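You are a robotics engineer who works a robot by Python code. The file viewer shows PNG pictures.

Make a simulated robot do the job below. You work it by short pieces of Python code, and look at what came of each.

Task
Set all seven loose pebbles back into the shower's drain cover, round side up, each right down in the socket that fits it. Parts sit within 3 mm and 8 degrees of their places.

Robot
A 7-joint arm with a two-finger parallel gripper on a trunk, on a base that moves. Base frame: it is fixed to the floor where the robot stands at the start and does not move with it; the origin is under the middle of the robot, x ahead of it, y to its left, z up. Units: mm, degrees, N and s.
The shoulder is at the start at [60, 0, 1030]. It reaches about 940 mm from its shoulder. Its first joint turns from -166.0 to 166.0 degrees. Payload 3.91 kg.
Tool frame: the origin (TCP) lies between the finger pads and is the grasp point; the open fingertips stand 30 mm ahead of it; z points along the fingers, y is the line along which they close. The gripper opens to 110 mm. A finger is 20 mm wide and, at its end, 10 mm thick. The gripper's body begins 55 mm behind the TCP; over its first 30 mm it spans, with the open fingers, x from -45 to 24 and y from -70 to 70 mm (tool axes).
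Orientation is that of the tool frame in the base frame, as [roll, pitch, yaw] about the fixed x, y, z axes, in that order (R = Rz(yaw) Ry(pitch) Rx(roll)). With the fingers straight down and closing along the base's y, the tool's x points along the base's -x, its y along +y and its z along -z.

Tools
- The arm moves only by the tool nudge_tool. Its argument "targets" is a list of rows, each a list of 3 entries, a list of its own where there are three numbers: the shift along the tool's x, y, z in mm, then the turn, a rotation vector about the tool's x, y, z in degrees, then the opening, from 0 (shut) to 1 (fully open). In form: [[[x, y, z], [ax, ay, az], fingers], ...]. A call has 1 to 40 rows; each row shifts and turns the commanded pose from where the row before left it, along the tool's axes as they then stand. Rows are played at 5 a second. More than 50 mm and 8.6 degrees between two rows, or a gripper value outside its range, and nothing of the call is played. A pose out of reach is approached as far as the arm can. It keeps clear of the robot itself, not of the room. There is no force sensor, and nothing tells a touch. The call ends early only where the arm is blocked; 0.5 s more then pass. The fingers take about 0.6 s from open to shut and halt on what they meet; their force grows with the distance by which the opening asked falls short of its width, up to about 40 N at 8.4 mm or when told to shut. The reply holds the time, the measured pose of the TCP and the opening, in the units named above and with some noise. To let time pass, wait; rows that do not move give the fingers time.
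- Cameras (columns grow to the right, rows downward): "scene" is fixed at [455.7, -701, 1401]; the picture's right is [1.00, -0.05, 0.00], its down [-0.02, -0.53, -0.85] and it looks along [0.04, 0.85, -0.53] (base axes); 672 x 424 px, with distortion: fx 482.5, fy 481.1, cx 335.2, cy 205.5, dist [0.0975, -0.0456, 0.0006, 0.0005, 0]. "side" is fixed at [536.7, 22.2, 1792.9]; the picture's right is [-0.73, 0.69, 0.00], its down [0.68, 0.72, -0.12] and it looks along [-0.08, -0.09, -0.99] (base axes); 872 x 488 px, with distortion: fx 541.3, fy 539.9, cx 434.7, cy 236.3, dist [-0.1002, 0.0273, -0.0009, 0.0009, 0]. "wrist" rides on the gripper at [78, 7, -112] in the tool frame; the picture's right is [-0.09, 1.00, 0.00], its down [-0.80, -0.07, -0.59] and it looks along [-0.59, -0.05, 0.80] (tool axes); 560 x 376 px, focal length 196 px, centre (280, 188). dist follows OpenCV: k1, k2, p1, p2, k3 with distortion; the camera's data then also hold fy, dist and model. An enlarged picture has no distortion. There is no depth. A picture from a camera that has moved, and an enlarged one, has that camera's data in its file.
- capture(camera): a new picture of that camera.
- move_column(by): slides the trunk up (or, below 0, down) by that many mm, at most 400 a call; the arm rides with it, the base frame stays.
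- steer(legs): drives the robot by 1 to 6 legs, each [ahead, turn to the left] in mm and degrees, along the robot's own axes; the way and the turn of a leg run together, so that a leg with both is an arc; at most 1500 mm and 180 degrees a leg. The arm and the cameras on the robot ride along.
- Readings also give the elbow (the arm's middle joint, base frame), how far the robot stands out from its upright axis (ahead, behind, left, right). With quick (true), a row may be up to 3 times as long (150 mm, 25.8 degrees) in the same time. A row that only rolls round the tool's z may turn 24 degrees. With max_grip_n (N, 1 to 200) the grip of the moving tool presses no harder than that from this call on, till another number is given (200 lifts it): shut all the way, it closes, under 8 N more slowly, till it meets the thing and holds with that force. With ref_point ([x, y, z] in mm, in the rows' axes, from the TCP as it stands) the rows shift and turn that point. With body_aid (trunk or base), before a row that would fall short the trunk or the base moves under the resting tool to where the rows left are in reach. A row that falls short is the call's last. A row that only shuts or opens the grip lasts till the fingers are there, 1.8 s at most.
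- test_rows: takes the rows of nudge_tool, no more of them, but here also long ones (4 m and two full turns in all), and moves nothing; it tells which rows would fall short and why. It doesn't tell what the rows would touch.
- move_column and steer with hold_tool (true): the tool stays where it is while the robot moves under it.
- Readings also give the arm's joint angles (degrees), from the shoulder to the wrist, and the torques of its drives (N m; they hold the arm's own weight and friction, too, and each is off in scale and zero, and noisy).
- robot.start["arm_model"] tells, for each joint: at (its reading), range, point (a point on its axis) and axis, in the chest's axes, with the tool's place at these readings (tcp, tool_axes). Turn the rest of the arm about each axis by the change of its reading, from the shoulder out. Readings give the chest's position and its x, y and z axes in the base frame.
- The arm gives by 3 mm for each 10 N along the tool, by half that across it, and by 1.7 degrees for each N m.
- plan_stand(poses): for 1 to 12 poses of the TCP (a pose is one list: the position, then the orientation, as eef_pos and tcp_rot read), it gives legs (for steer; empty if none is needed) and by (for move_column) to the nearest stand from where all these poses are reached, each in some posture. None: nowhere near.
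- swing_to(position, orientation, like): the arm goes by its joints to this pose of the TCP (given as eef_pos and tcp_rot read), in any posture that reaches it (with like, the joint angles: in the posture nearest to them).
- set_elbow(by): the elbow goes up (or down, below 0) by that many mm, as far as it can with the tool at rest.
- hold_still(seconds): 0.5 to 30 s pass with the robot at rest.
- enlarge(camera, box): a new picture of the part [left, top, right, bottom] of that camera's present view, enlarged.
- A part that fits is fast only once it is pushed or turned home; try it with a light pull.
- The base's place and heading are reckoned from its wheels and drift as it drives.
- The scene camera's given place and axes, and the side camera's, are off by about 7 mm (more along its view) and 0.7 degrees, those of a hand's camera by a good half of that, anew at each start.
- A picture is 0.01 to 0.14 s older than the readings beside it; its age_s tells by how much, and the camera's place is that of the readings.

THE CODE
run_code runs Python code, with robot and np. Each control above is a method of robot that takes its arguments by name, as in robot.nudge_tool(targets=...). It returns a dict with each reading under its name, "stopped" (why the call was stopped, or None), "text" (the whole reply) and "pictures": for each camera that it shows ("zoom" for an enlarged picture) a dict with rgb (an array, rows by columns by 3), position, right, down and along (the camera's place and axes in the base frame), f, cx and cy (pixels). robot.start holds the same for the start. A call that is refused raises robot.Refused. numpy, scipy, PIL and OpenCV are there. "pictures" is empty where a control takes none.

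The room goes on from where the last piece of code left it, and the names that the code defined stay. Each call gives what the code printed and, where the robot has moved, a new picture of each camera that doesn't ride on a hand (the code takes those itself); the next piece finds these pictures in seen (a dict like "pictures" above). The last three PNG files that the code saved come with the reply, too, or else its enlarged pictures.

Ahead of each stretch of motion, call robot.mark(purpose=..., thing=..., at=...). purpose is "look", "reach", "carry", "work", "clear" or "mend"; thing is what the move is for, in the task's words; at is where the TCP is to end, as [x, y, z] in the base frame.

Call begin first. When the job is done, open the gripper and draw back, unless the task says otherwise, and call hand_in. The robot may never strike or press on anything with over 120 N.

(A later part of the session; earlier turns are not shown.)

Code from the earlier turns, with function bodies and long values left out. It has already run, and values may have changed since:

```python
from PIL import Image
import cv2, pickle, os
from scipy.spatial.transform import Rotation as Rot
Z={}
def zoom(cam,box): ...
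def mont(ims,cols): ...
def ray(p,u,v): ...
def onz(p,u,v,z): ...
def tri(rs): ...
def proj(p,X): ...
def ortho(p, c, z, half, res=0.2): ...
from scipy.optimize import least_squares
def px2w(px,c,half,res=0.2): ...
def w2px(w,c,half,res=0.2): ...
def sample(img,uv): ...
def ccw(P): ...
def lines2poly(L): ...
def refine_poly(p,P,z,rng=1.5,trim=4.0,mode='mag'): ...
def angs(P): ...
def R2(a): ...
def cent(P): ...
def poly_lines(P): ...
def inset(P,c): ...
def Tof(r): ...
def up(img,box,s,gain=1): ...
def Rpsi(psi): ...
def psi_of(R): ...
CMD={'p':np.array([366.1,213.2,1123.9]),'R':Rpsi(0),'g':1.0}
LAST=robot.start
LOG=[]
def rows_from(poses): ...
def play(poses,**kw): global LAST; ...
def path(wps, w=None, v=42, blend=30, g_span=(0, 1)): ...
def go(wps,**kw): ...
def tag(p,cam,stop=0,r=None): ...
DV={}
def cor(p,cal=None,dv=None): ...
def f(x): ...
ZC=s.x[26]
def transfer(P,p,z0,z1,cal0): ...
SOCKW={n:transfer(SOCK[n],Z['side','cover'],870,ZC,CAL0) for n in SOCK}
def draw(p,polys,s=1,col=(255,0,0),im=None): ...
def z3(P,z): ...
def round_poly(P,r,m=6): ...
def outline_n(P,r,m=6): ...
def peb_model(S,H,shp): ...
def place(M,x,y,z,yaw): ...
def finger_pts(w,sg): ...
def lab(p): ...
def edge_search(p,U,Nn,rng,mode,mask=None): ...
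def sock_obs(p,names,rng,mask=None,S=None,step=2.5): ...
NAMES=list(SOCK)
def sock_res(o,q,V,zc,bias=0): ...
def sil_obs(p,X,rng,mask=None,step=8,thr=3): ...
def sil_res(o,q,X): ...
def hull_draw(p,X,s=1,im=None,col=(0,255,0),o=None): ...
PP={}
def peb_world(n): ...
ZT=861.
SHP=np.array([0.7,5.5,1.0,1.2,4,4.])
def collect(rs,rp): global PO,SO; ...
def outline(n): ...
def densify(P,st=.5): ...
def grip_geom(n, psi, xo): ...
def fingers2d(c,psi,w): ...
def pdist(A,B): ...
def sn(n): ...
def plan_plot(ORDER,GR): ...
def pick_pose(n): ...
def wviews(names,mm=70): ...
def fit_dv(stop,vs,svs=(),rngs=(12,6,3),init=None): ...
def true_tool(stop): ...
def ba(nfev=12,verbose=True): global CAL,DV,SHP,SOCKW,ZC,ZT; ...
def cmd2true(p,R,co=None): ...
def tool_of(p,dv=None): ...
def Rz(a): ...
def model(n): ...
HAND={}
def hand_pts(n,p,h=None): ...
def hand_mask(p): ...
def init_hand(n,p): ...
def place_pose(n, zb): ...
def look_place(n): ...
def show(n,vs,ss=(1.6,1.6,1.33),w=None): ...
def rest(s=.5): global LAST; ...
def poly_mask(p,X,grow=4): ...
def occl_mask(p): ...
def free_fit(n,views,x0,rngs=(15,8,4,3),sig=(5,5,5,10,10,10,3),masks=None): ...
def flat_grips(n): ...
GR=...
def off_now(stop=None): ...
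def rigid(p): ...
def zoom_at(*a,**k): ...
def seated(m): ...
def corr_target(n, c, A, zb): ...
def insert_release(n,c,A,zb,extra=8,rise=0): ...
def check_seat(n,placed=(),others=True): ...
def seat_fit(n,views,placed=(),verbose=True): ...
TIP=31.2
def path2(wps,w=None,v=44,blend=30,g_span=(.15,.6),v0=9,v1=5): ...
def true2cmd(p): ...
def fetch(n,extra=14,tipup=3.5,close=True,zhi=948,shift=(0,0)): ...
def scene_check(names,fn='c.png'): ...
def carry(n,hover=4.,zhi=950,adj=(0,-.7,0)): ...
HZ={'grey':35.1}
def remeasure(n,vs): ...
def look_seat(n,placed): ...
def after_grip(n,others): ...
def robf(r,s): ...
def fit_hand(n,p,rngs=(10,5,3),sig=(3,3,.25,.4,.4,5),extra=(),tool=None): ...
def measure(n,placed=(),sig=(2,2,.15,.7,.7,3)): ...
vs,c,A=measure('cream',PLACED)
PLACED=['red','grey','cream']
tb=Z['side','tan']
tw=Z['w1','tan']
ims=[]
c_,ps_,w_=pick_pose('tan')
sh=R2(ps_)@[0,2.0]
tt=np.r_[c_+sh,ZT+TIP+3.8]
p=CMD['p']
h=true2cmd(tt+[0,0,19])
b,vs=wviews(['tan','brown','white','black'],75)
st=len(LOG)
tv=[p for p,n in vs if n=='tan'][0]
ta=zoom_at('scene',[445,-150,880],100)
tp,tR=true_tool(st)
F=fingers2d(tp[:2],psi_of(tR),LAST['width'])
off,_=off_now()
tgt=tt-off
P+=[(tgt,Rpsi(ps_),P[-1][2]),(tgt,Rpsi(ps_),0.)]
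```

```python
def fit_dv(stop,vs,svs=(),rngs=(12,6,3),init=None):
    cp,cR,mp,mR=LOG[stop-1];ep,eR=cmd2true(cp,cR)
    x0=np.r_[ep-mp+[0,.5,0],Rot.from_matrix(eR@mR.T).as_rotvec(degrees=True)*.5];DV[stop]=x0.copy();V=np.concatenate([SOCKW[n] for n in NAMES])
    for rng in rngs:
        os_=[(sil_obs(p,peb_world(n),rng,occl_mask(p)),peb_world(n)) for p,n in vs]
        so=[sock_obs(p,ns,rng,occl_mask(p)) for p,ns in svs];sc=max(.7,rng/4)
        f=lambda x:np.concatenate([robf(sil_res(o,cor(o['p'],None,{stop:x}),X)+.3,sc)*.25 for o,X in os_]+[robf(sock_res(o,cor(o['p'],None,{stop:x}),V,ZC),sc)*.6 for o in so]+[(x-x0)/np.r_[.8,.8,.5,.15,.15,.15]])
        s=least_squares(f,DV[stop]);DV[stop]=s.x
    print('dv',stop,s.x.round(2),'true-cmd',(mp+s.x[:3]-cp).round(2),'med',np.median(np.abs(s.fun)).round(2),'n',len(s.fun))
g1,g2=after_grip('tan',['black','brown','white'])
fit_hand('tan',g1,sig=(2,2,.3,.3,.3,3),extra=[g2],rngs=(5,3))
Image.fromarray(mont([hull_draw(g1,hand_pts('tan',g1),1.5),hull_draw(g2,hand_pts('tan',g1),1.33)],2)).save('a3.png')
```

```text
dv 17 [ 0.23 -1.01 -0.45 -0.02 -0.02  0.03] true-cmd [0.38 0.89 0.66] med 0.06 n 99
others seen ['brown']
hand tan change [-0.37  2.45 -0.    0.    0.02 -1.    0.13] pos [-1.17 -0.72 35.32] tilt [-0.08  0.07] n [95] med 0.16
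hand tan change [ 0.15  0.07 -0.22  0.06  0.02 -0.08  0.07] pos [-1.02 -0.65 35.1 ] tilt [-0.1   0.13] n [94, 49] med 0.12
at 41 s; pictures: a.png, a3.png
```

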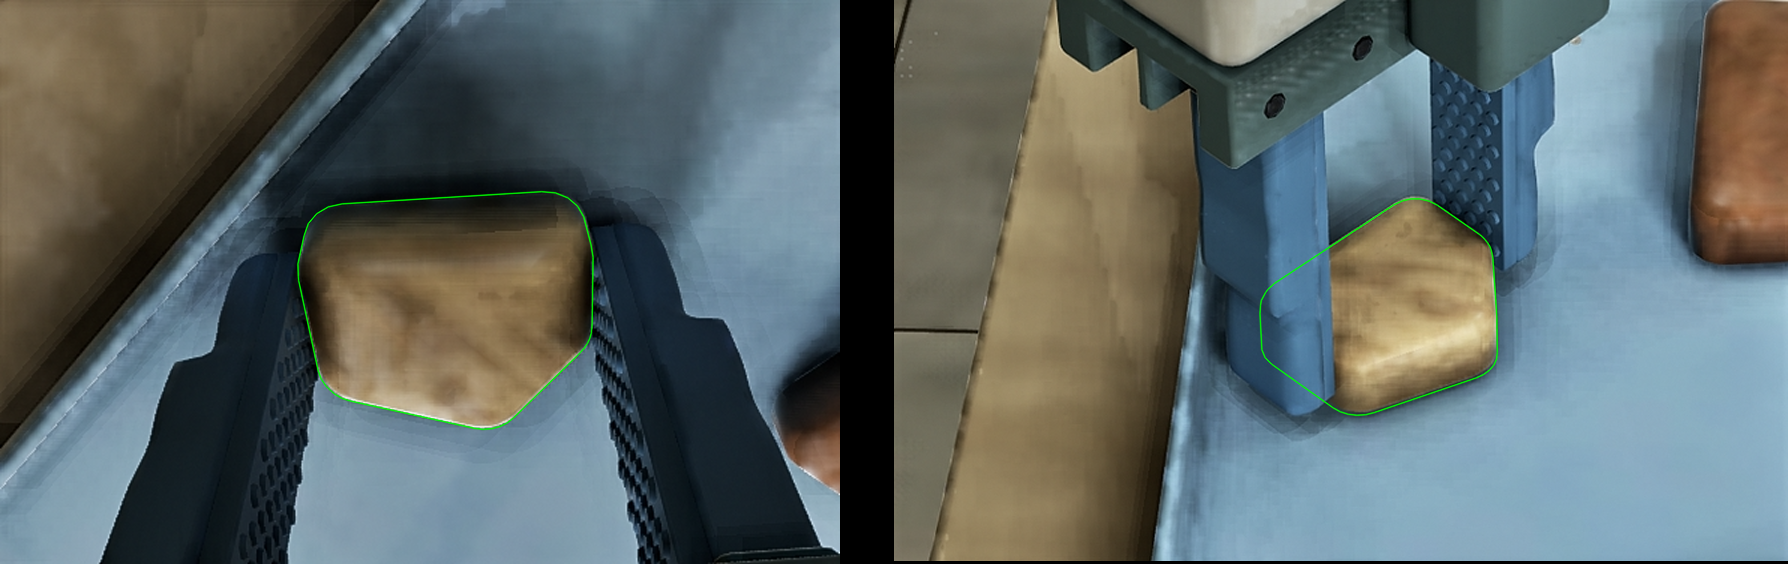

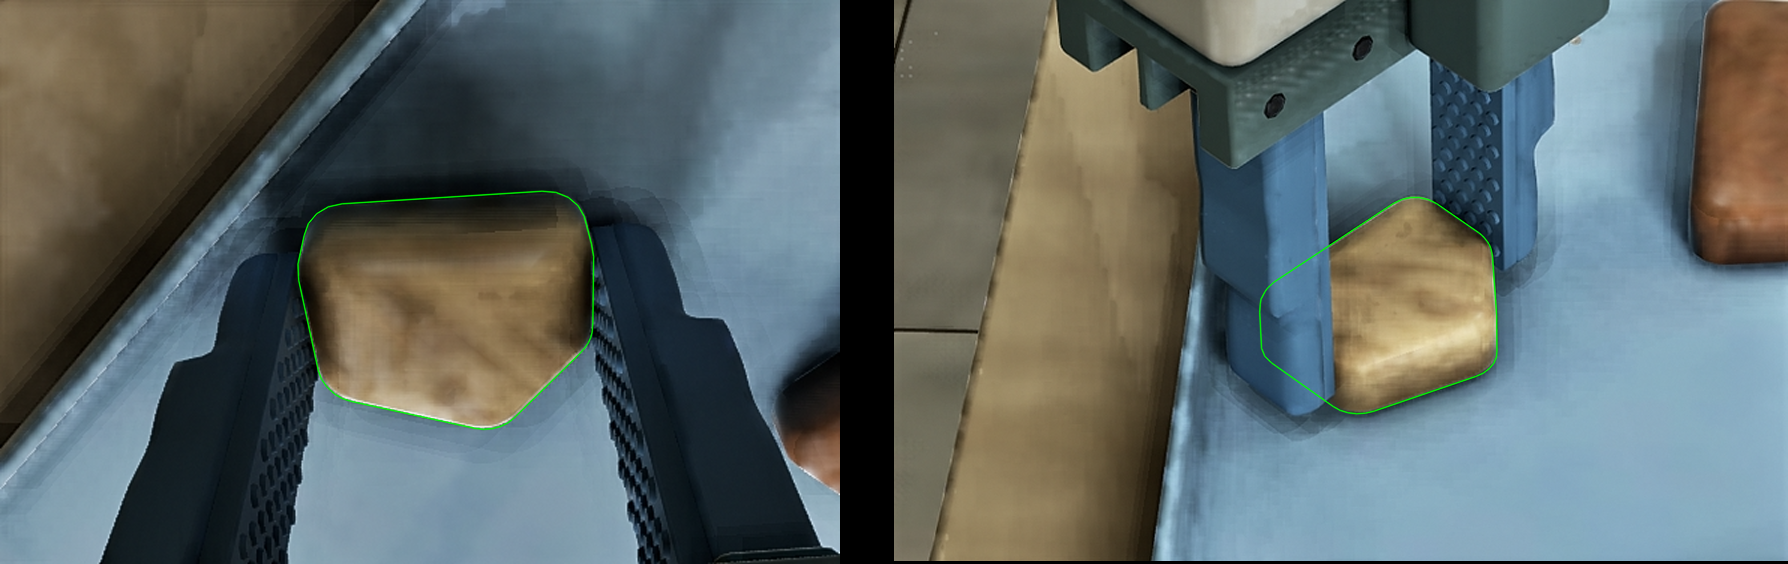

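```python
carry('tan',adj=(0,-.8,0),hover=4.5)
vs,c,A=measure('tan',PLACED)
```

```text
to [564.8  97.6 913.4] 38.5 15
t 44.8 pos [563.5  97.1 914. ] psi 38.4 w 44.0 dev [-1.32 -0.53  0.64] [-0.03 -0.28 -0.07] stopped None q [1.5, 32.9, 16.6, 101.8, -12.5, 46.8, -17.1]
dv 18 [ 0.04  1.23  0.21 -0.02  0.17 -0.03] true-cmd [-1.28  0.7   0.84] med 0.14 n 177
hand tan change [-0.05 -0.05 -0.01 -0.15  0.22  0.21 -0.04] pos [-1.07 -0.7  35.1 ] tilt [-0.32 -0.02] n [134] med 0.1
hand tan change [-0.16 -0.01  0.31  0.03  0.   -0.03  0.13] pos [-1.22 -0.71 35.41] tilt [-0.32  0.01] n [135, 49] med 0.17
pebble vs socket: xy [-0.63 -0.37] above rim 5.01 yaw -0.33 tilt [-0.04  0.25]
at 45 s; pictures: scene, side, b.png
```

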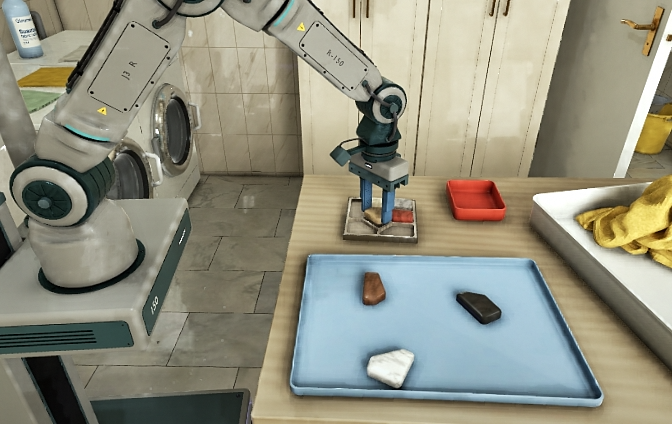

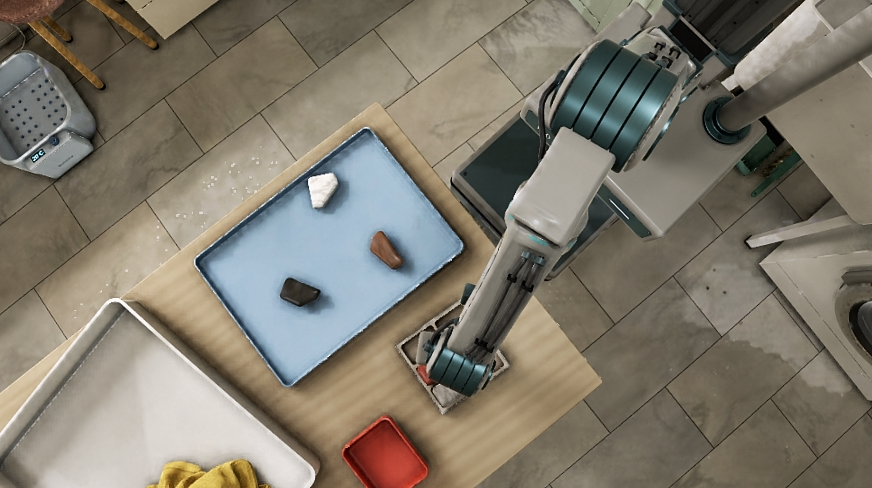

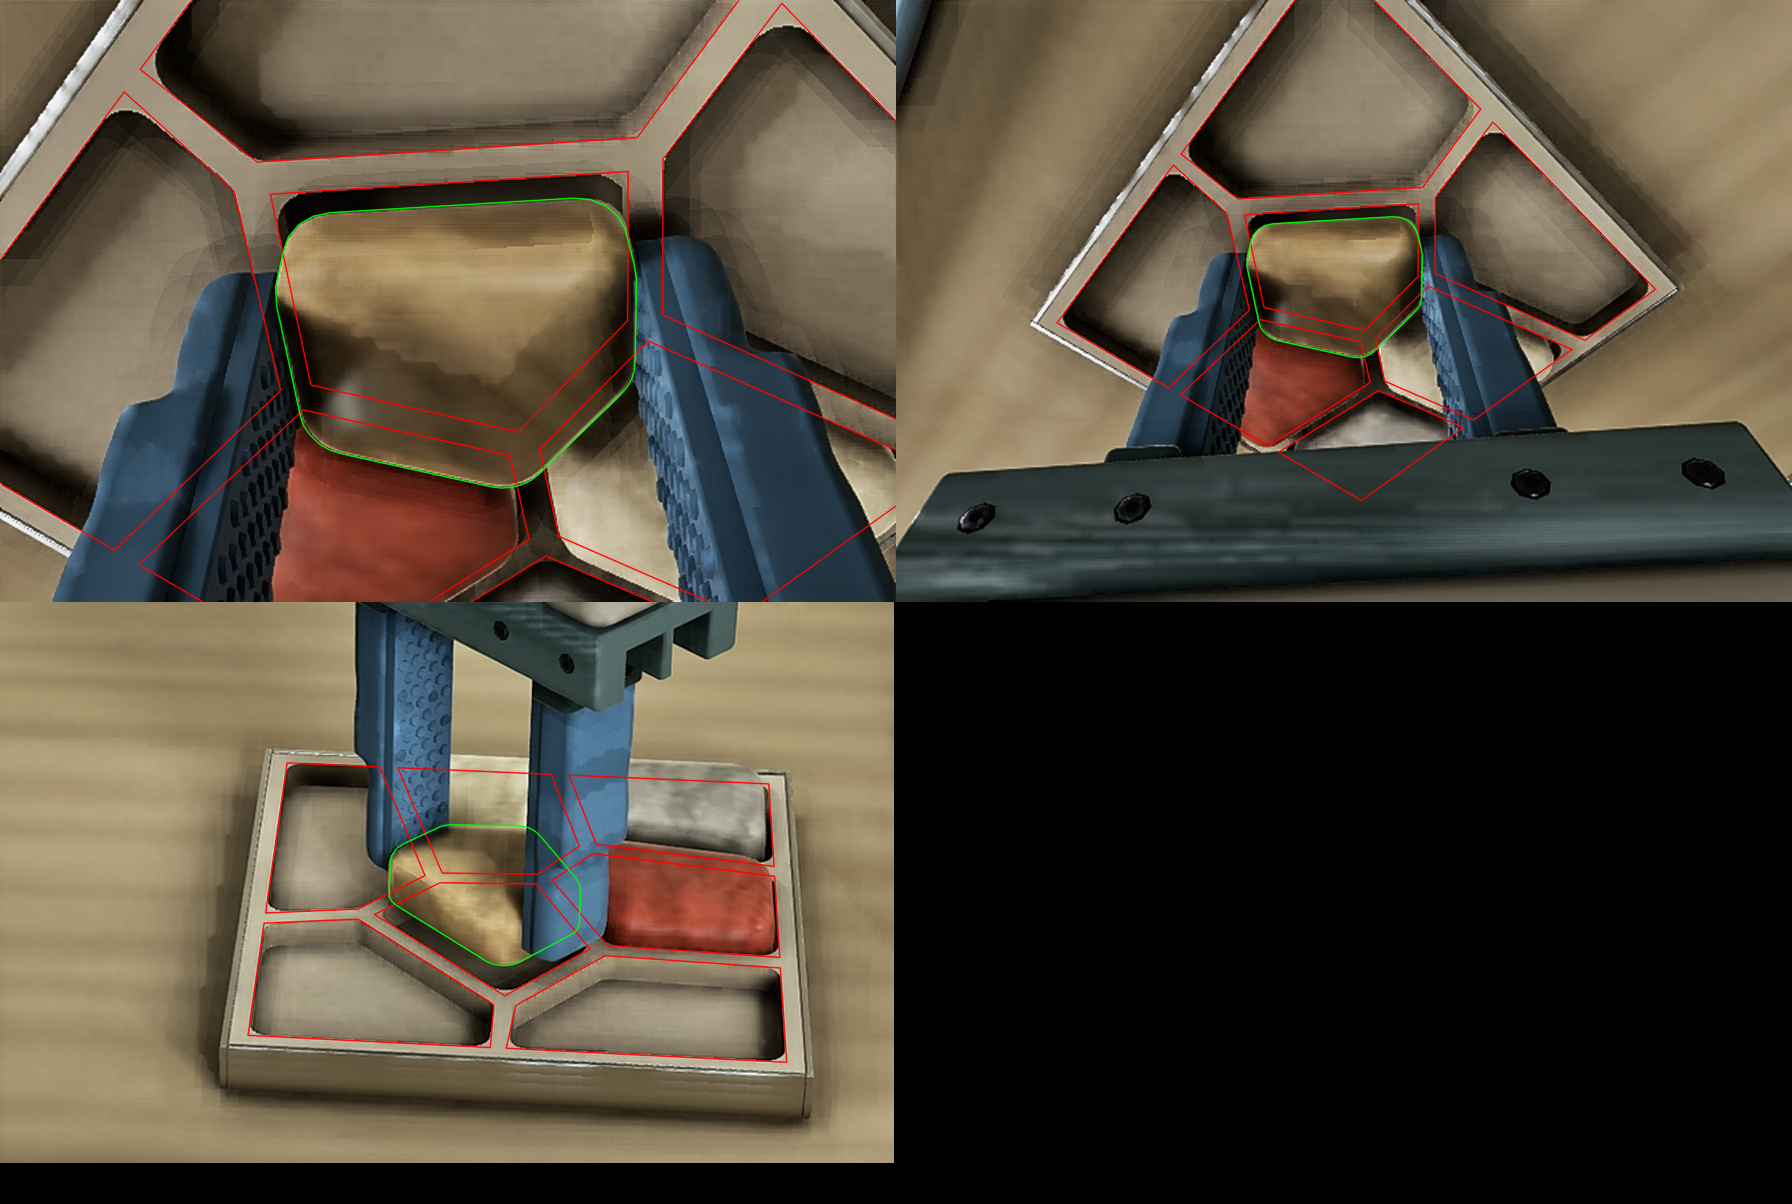

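```python
insert_release('tan',c,A,ZC+.8-(HAND['tan'][0][2]-TIP),extra=7)
vs=look_seat('tan',PLACED)
PLACED=['red','grey','cream','tan']
def top_height(m,Q):
    # height over the rim of seated pebble m at the points Q
    O=(outline(m)+cent(SOCKW[m])).astype(np.float32);d=np.array([cv2.pointPolygonTest(O,(float(x),float(y)),True) for x,y in Q]);a,b=SHP[4],SHP[5]
    return np.where(d<0,0,PP[m][3]-7-b+b*np.sqrt(1-(1-np.clip(d/a,0,1))**2))
def finger_floor(n,psi,xo,placed,extra):
    c,w,_,_=grip_geom(n,psi,xo);C=cent(SOCKW[n])+c;out=[]
    for s in(1,-1):
        g=np.array([(x,s*(w/2+y)) for x in np.linspace(-10,10,21) for y in np.linspace(0,9.6+extra/2,14)])@R2(psi).T+C
        out.append(max((round(float(top_height(m,g).max()),1),m) for m in placed))
    return out
for n,psi,xos,pl in(('white',-8.1,(-6,-4,-2,0,2,4),['brown','black']),('black',-8,(-6,-9,-12,-15),['brown','white']),('brown',82,(-10,-14,-18),['black','white'])):
    for xo in xos:print(n,psi,xo,[finger_floor(n,psi,xo,PLACED+pl,e) for e in(0,4)])
```

```text
t 46.2 pos [565.2  98.8 903.5] psi 38.9 w 51.2 dev [-0.25  0.81 -1.45] [0.02 0.14 0.1 ] stopped None q [1.4, 34.0, 16.6, 101.5, -12.7, 46.5, -17.5]
dv 19 [-1.09  0.1   1.88 -0.04 -0.05  0.02] true-cmd [-1.34  0.91  0.43] med 0.14 n 157
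tan offset from seat [-0.12 -1.06  2.5  -7.42 -0.18 -0.79] n [92, 13]
white -8.1 -6 [[(7.6, 'brown'), (0.0, 'tan')], [(7.6, 'brown'), (0.0, 'tan')]]
white -8.1 -4 [[(7.6, 'brown'), (0.0, 'tan')], [(7.6, 'brown'), (0.0, 'tan')]]
white -8.1 -2 [[(7.6, 'brown'), (0.0, 'tan')], [(7.6, 'brown'), (0.0, 'tan')]]
white -8.1 0 [[(8.0, 'tan'), (0.0, 'tan')], [(8.0, 'tan'), (0.0, 'tan')]]
white -8.1 2 [[(8.1, 'tan'), (0.0, 'tan')], [(8.1, 'tan'), (0.0, 'tan')]]
white -8.1 4 [[(8.1, 'tan'), (0.0, 'tan')], [(8.1, 'tan'), (0.0, 'tan')]]
black -8 -6 [[(7.8, 'red'), (0.0, 'white')], [(7.8, 'red'), (0.0, 'white')]]
black -8 -9 [[(7.7, 'red'), (0.0, 'white')], [(7.8, 'red'), (0.0, 'white')]]
black -8 -12 [[(7.9, 'tan'), (0.0, 'white')], [(7.9, 'tan'), (0.0, 'white')]]
black -8 -15 [[(8.1, 'tan'), (0.0, 'white')], [(8.1, 'tan'), (0.0, 'white')]]
brown 82 -10 [[(0.0, 'white'), (7.6, 'cream')], [(0.0, 'white'), (7.6, 'cream')]]
brown 82 -14 [[(0.0, 'white'), (8.1, 'tan')], [(0.0, 'white'), (8.1, 'tan')]]
brown 82 -18 [[(0.0, 'white'), (8.1, 'tan')], [(0.0, 'white'), (8.1, 'tan')]]
at 46 s; pictures: scene, side, b.png
```

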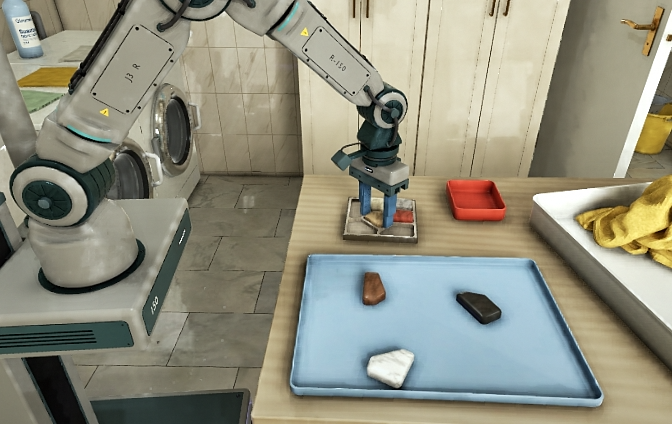

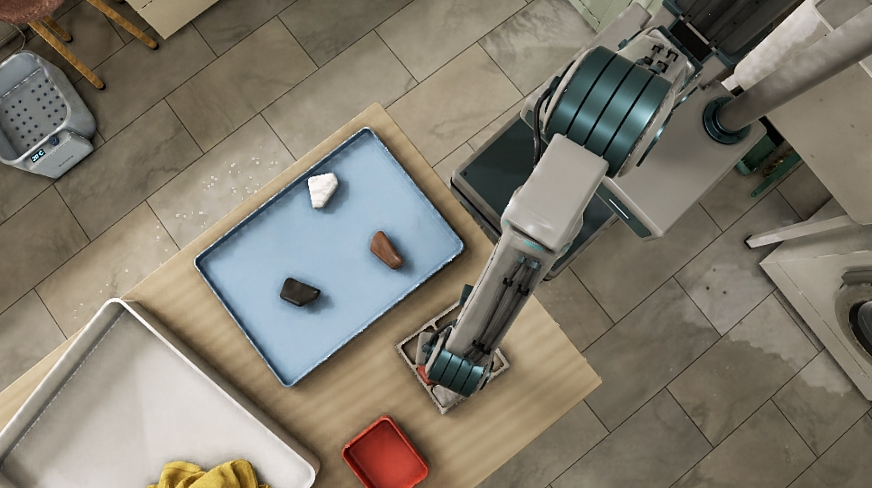

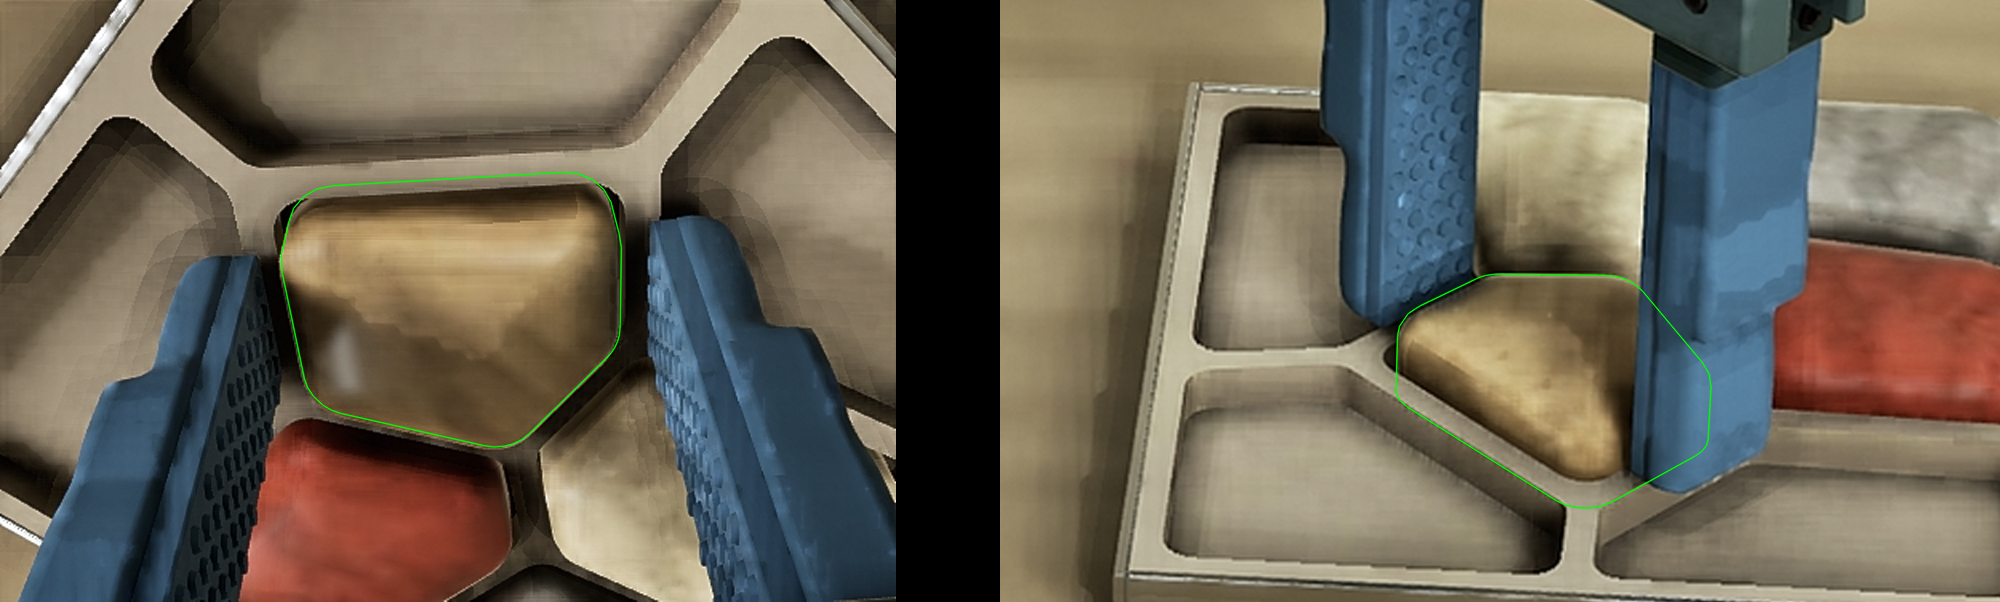

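```python
GR['black']=(81.3,-7.5)
fetch('black',tipup=3.5)
g1,g2=after_grip('black',['brown','white'])
v=scene_check(PLACED)
```

```text
black target [ 687.  -147.3  897.7] 24.3 w 63.2 rows 14
t 49.9 pos [ 687.7 -146.2  898.1] psi 24.5 w 62.5 dev [0.71 1.07 0.39] [-0.05 -0.13  0.16] stopped None q [18.8, 51.4, 10.5, 68.0, -9.3, 61.2, -32.2]
others seen []
hand black change [-1.17  0.12 -0.    0.01 -0.02  0.09  0.28] pos [-7.52 -2.66 34.73] tilt [-0.28  0.01] n [146] med 0.12
at 50 s; pictures: scene, side, a.png, c.png
```

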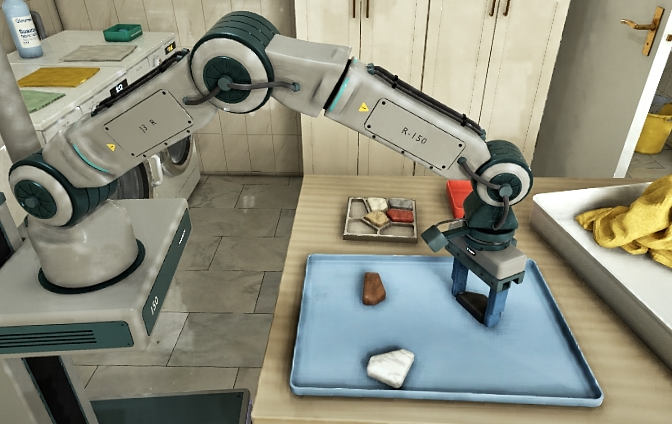

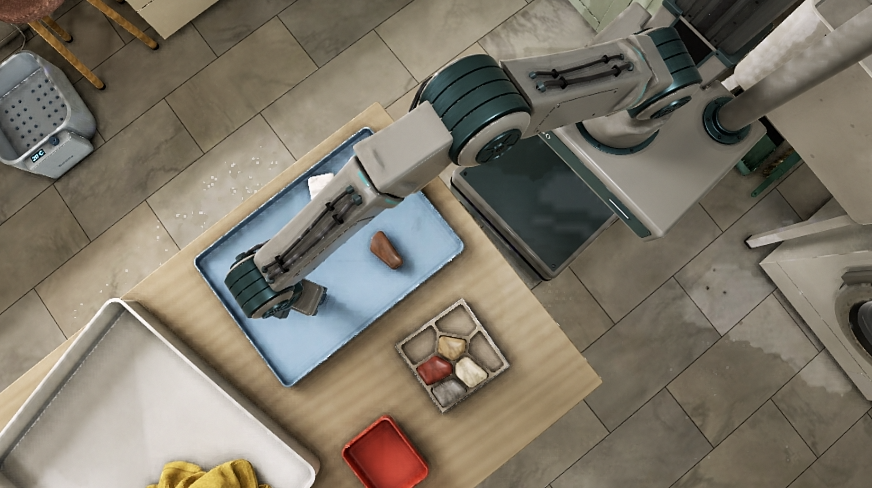

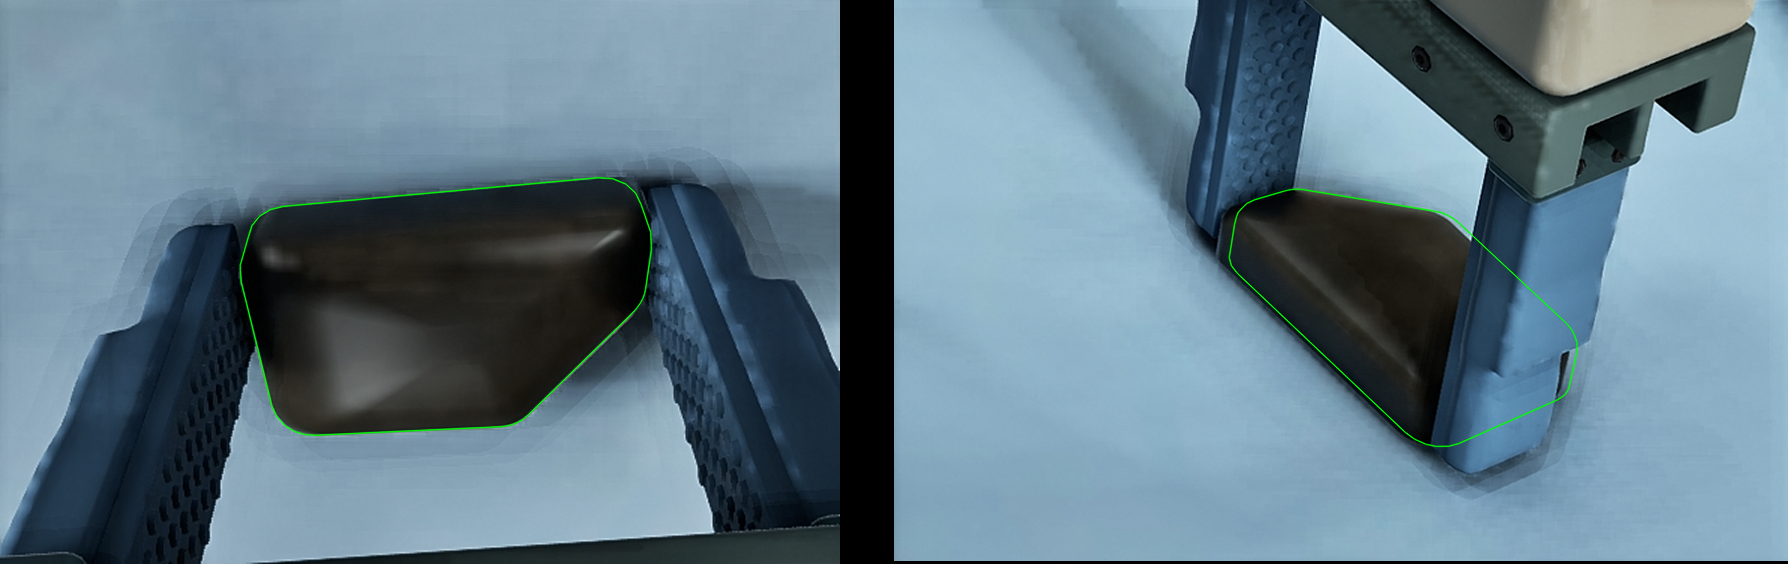

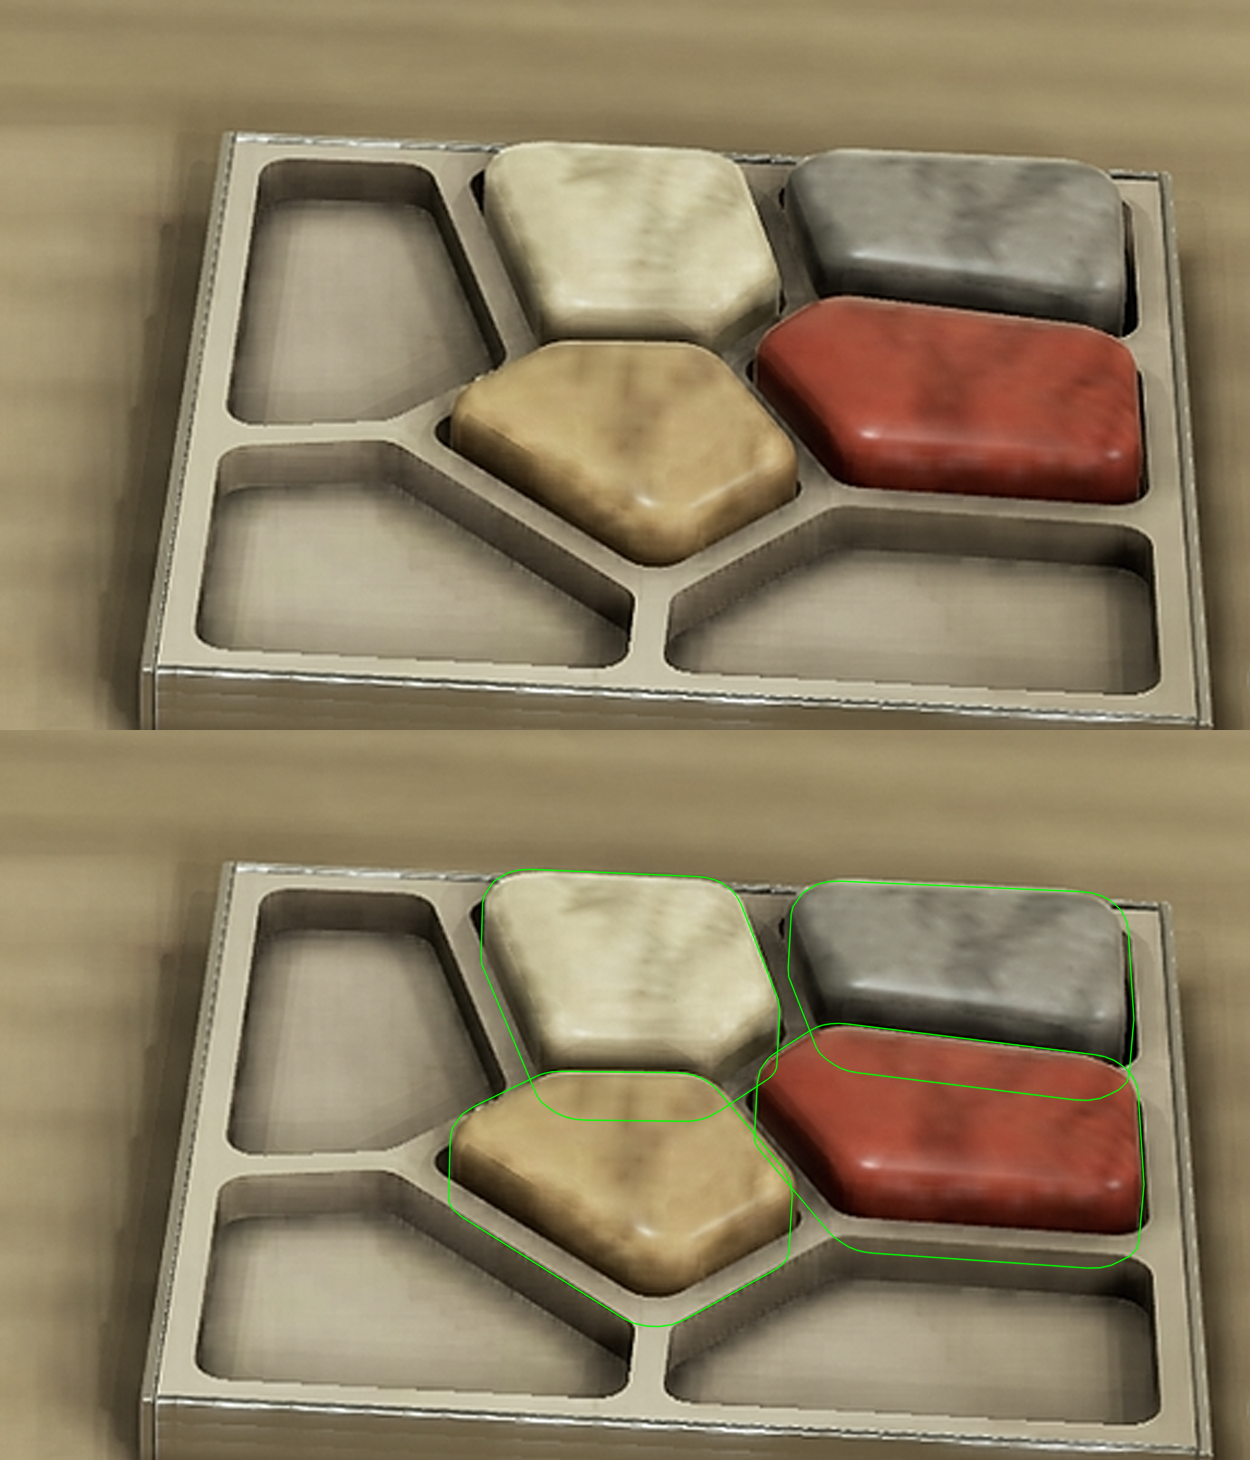

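```python
carry('black',adj=(.5,-.7,0),hover=4.5)
vs,c,A=measure('black',PLACED)
```

```text
to [599.3  53.3 912.9] 81.5 12
t 52.8 pos [598.6  55.  912.8] psi 81.6 w 62.3 dev [-0.65  1.69 -0.13] [0.04 0.3  0.07] stopped None q [12.4, 38.1, 25.8, 94.8, -19.8, 52.0, -60.5]
dv 21 [-0.08 -0.25  0.54 -0.02 -0.06 -0.09] true-cmd [-0.74  1.44  0.42] med 0.08 n 78
hand black change [-0.07  0.05 -0.01  0.05 -0.18 -0.02  0.42] pos [-7.59 -2.61 34.71] tilt [-0.1   0.06] n [170] med 0.21
hand black change [ 0.2  -0.01 -0.45 -0.16 -0.05 -0.09  0.39] pos [-7.39 -2.63 34.27] tilt [-0.05 -0.1 ] n [173, 94] med 0.23
pebble vs socket: xy [-0.13  0.34] above rim 5.28 yaw 0.0 tilt [ 0.26 -0.12]
at 53 s; pictures: scene, side, b.png
```

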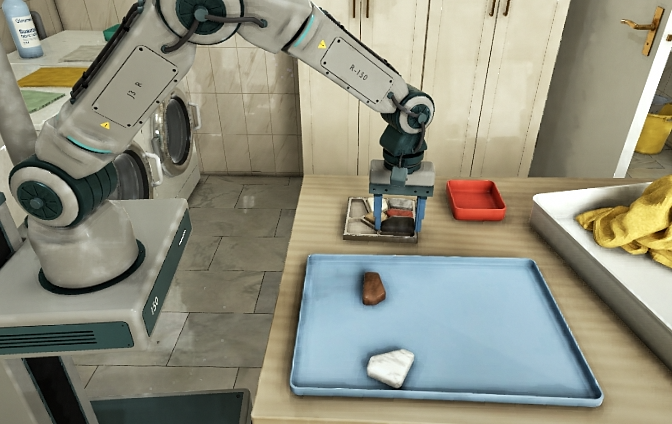

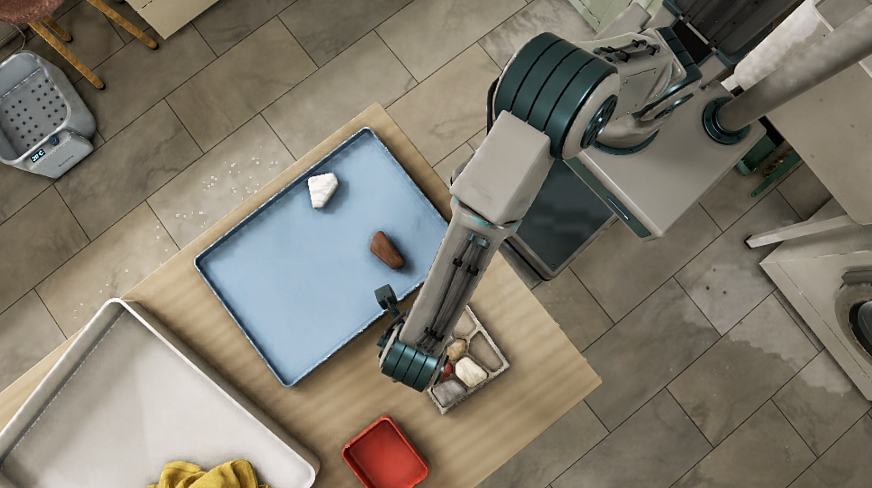

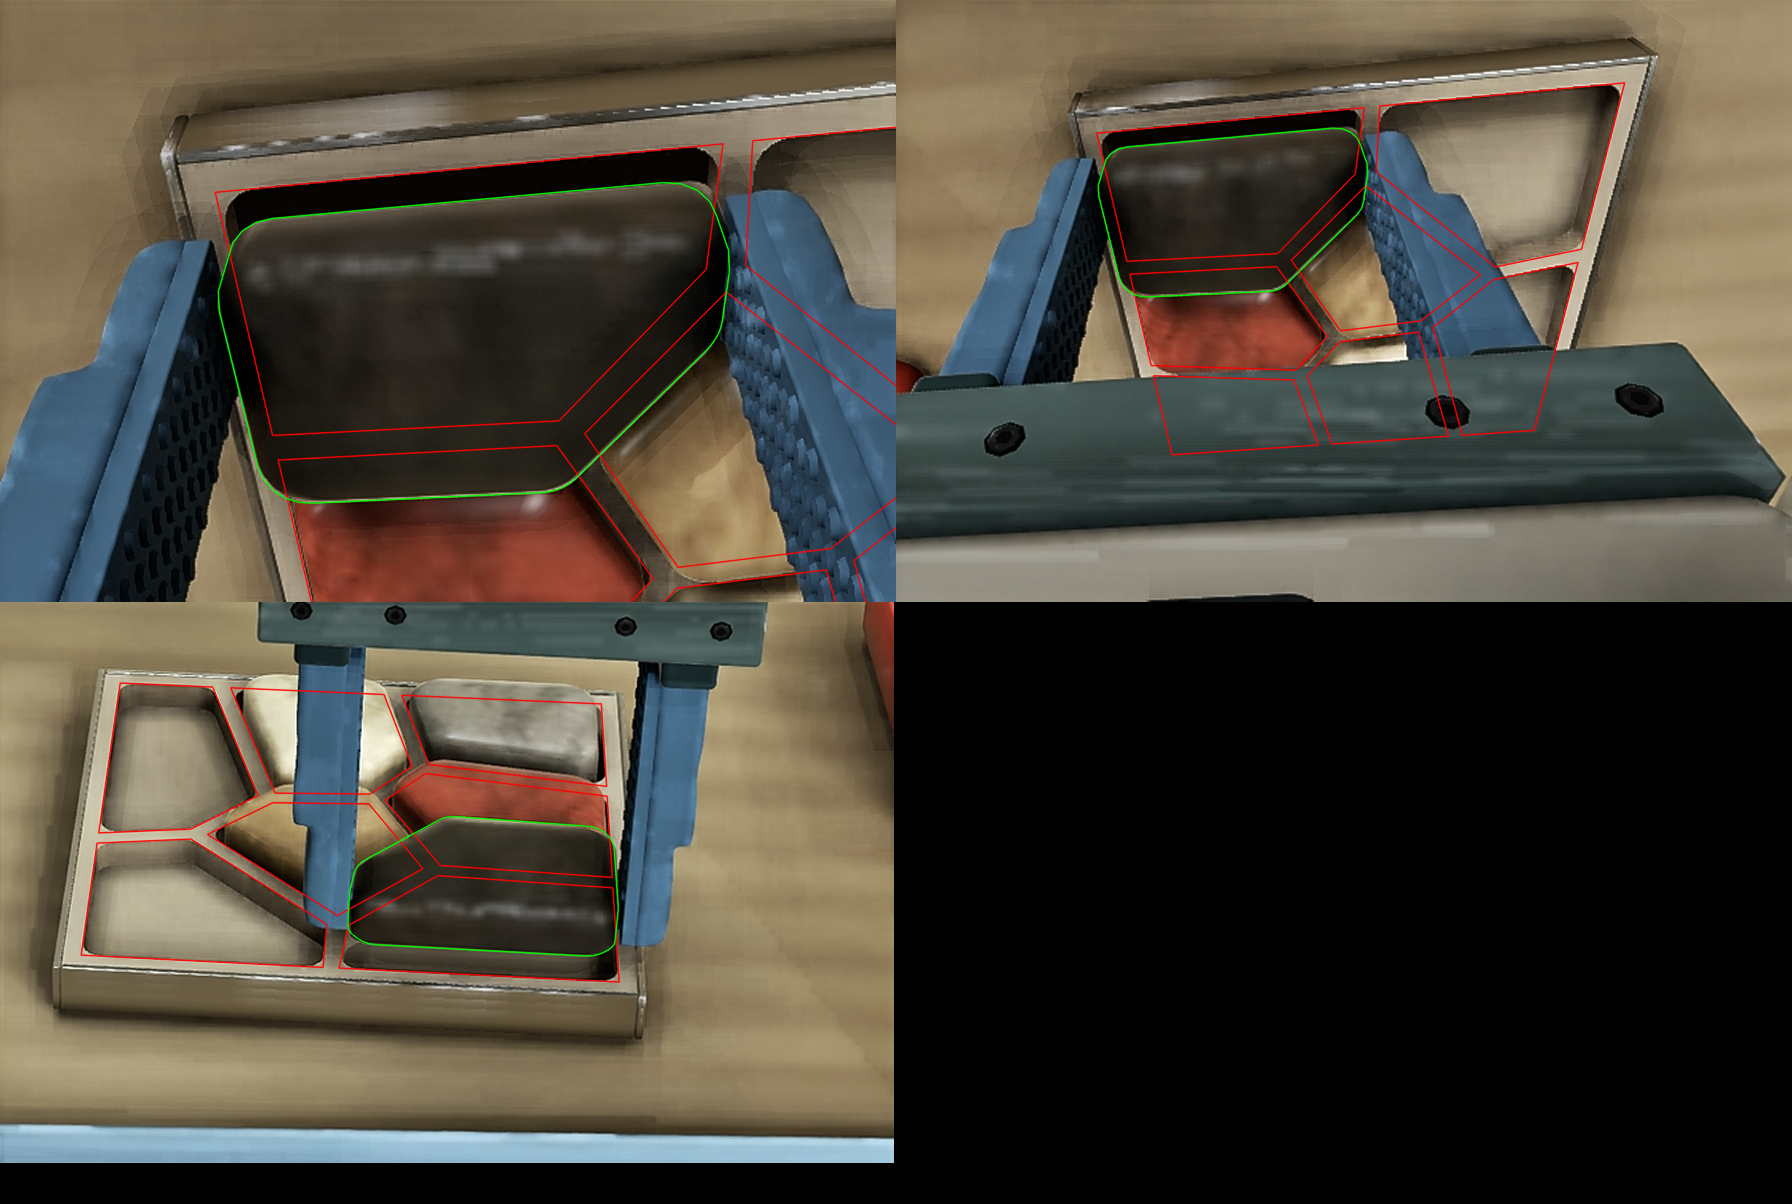

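```python
insert_release('black',c,A,ZC+.8-(HAND['black'][0][2]-TIP),extra=7)
vs=look_seat('black',PLACED)
PLACED=['red','grey','cream','tan','black']
```

```text
t 54.2 pos [600.6  54.7 906.4] psi 81.5 w 69.4 dev [1.22 1.72 1.02] [-0.   -0.   -0.02] stopped None q [12.3, 38.7, 25.4, 95.1, -20.2, 50.8, -60.3]
dv 22 [-1.3  -0.41 -0.8  -0.03  0.03  0.  ] true-cmd [-0.09  1.31  0.23] med 0.12 n 51
black offset from seat [-0.36 -0.65  0.62  0.04  1.01  1.57] n [120, 65]
at 54 s; pictures: scene, side, b.png
```

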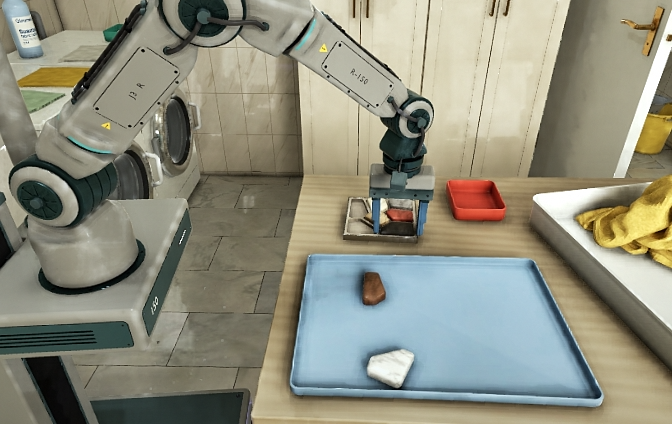

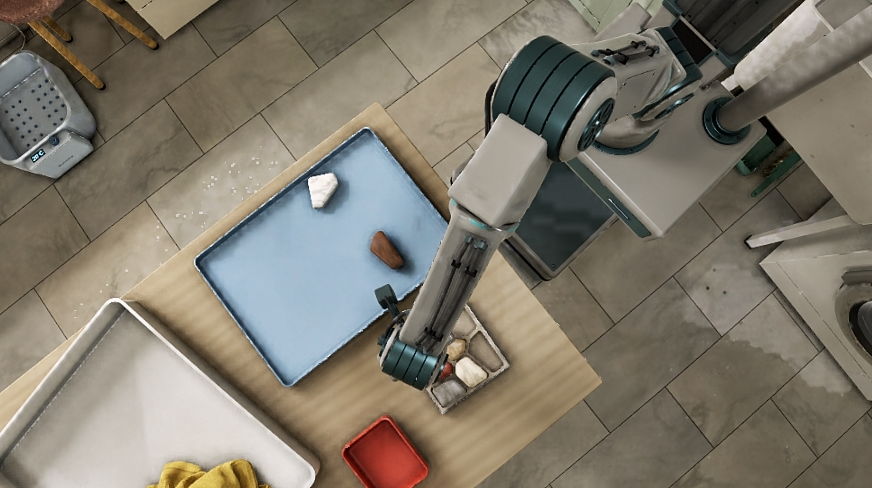

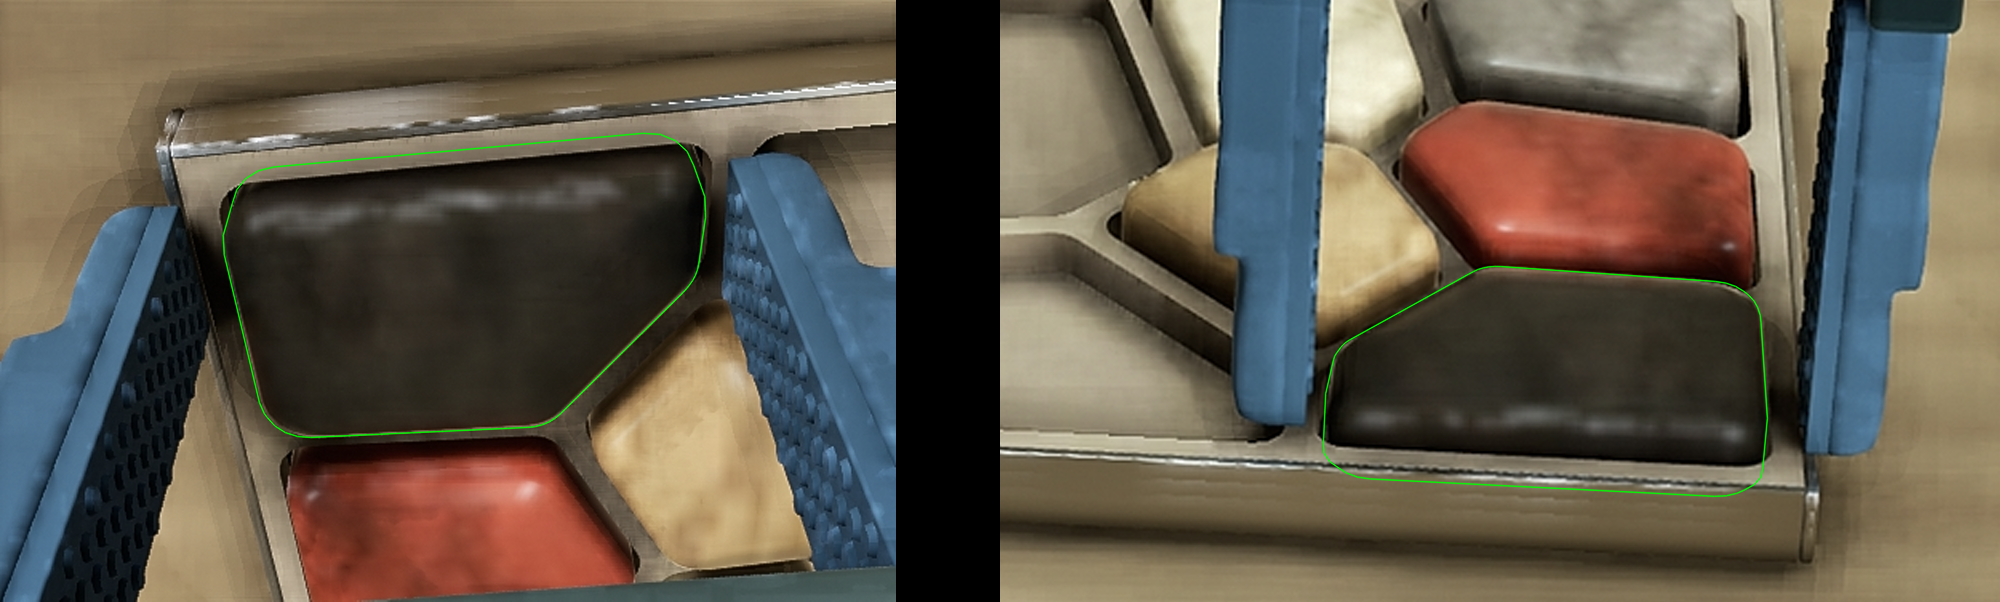

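```python
fetch('brown',tipup=3.5,shift=(0,-.5))
def after_grip(n,others):
    st=len(LOG);b,vs=wviews(others);g1=zoom_at('wrist',np.r_[PP[n][:2],ZT+7],140,b);g2=zoom_at('scene',np.r_[PP[n][:2],ZT+7],100)
    fit_dv(st,vs,rngs=(10,5,3))
    print('others seen',[m for _,m in vs]);init_hand(n,g1);HZ[n]=HAND[n][0][2];fit_hand(n,g1,rngs=(16,8,4,3),sig=(3,3,.08,.2,.2,5))
    X=hand_pts(n,g1);Image.fromarray(mont([hull_draw(g1,X,1.5),hull_draw(g2,X,1.33)],2)).save('a.png');return g1,g2
g1,g2=after_grip('brown',['white'])
```

```text
brown target [531.9 -96.6 897.7] 1.3 w 69.7 rows 16
t 58.4 pos [532.4 -94.9 897.9] psi 1.1 w 68.9 dev [0.51 1.66 0.16] [-0.21  0.3  -0.16] stopped None q [16.1, 30.1, 6.0, 108.4, -4.9, 41.9, -8.4]
dv 23 [-0.26 -0.99  0.36  0.01 -0.16  0.13] true-cmd [0.25 0.67 0.52] med 0.07 n 89
others seen ['white']
hand brown change [ 0.12 -0.37  0.    0.02 -0.01 -0.47  0.31] pos [-4.59 -2.11 34.86] tilt [ 0.1 -0.2] n [92] med 0.11
at 58 s; pictures: scene, side, a.png
```

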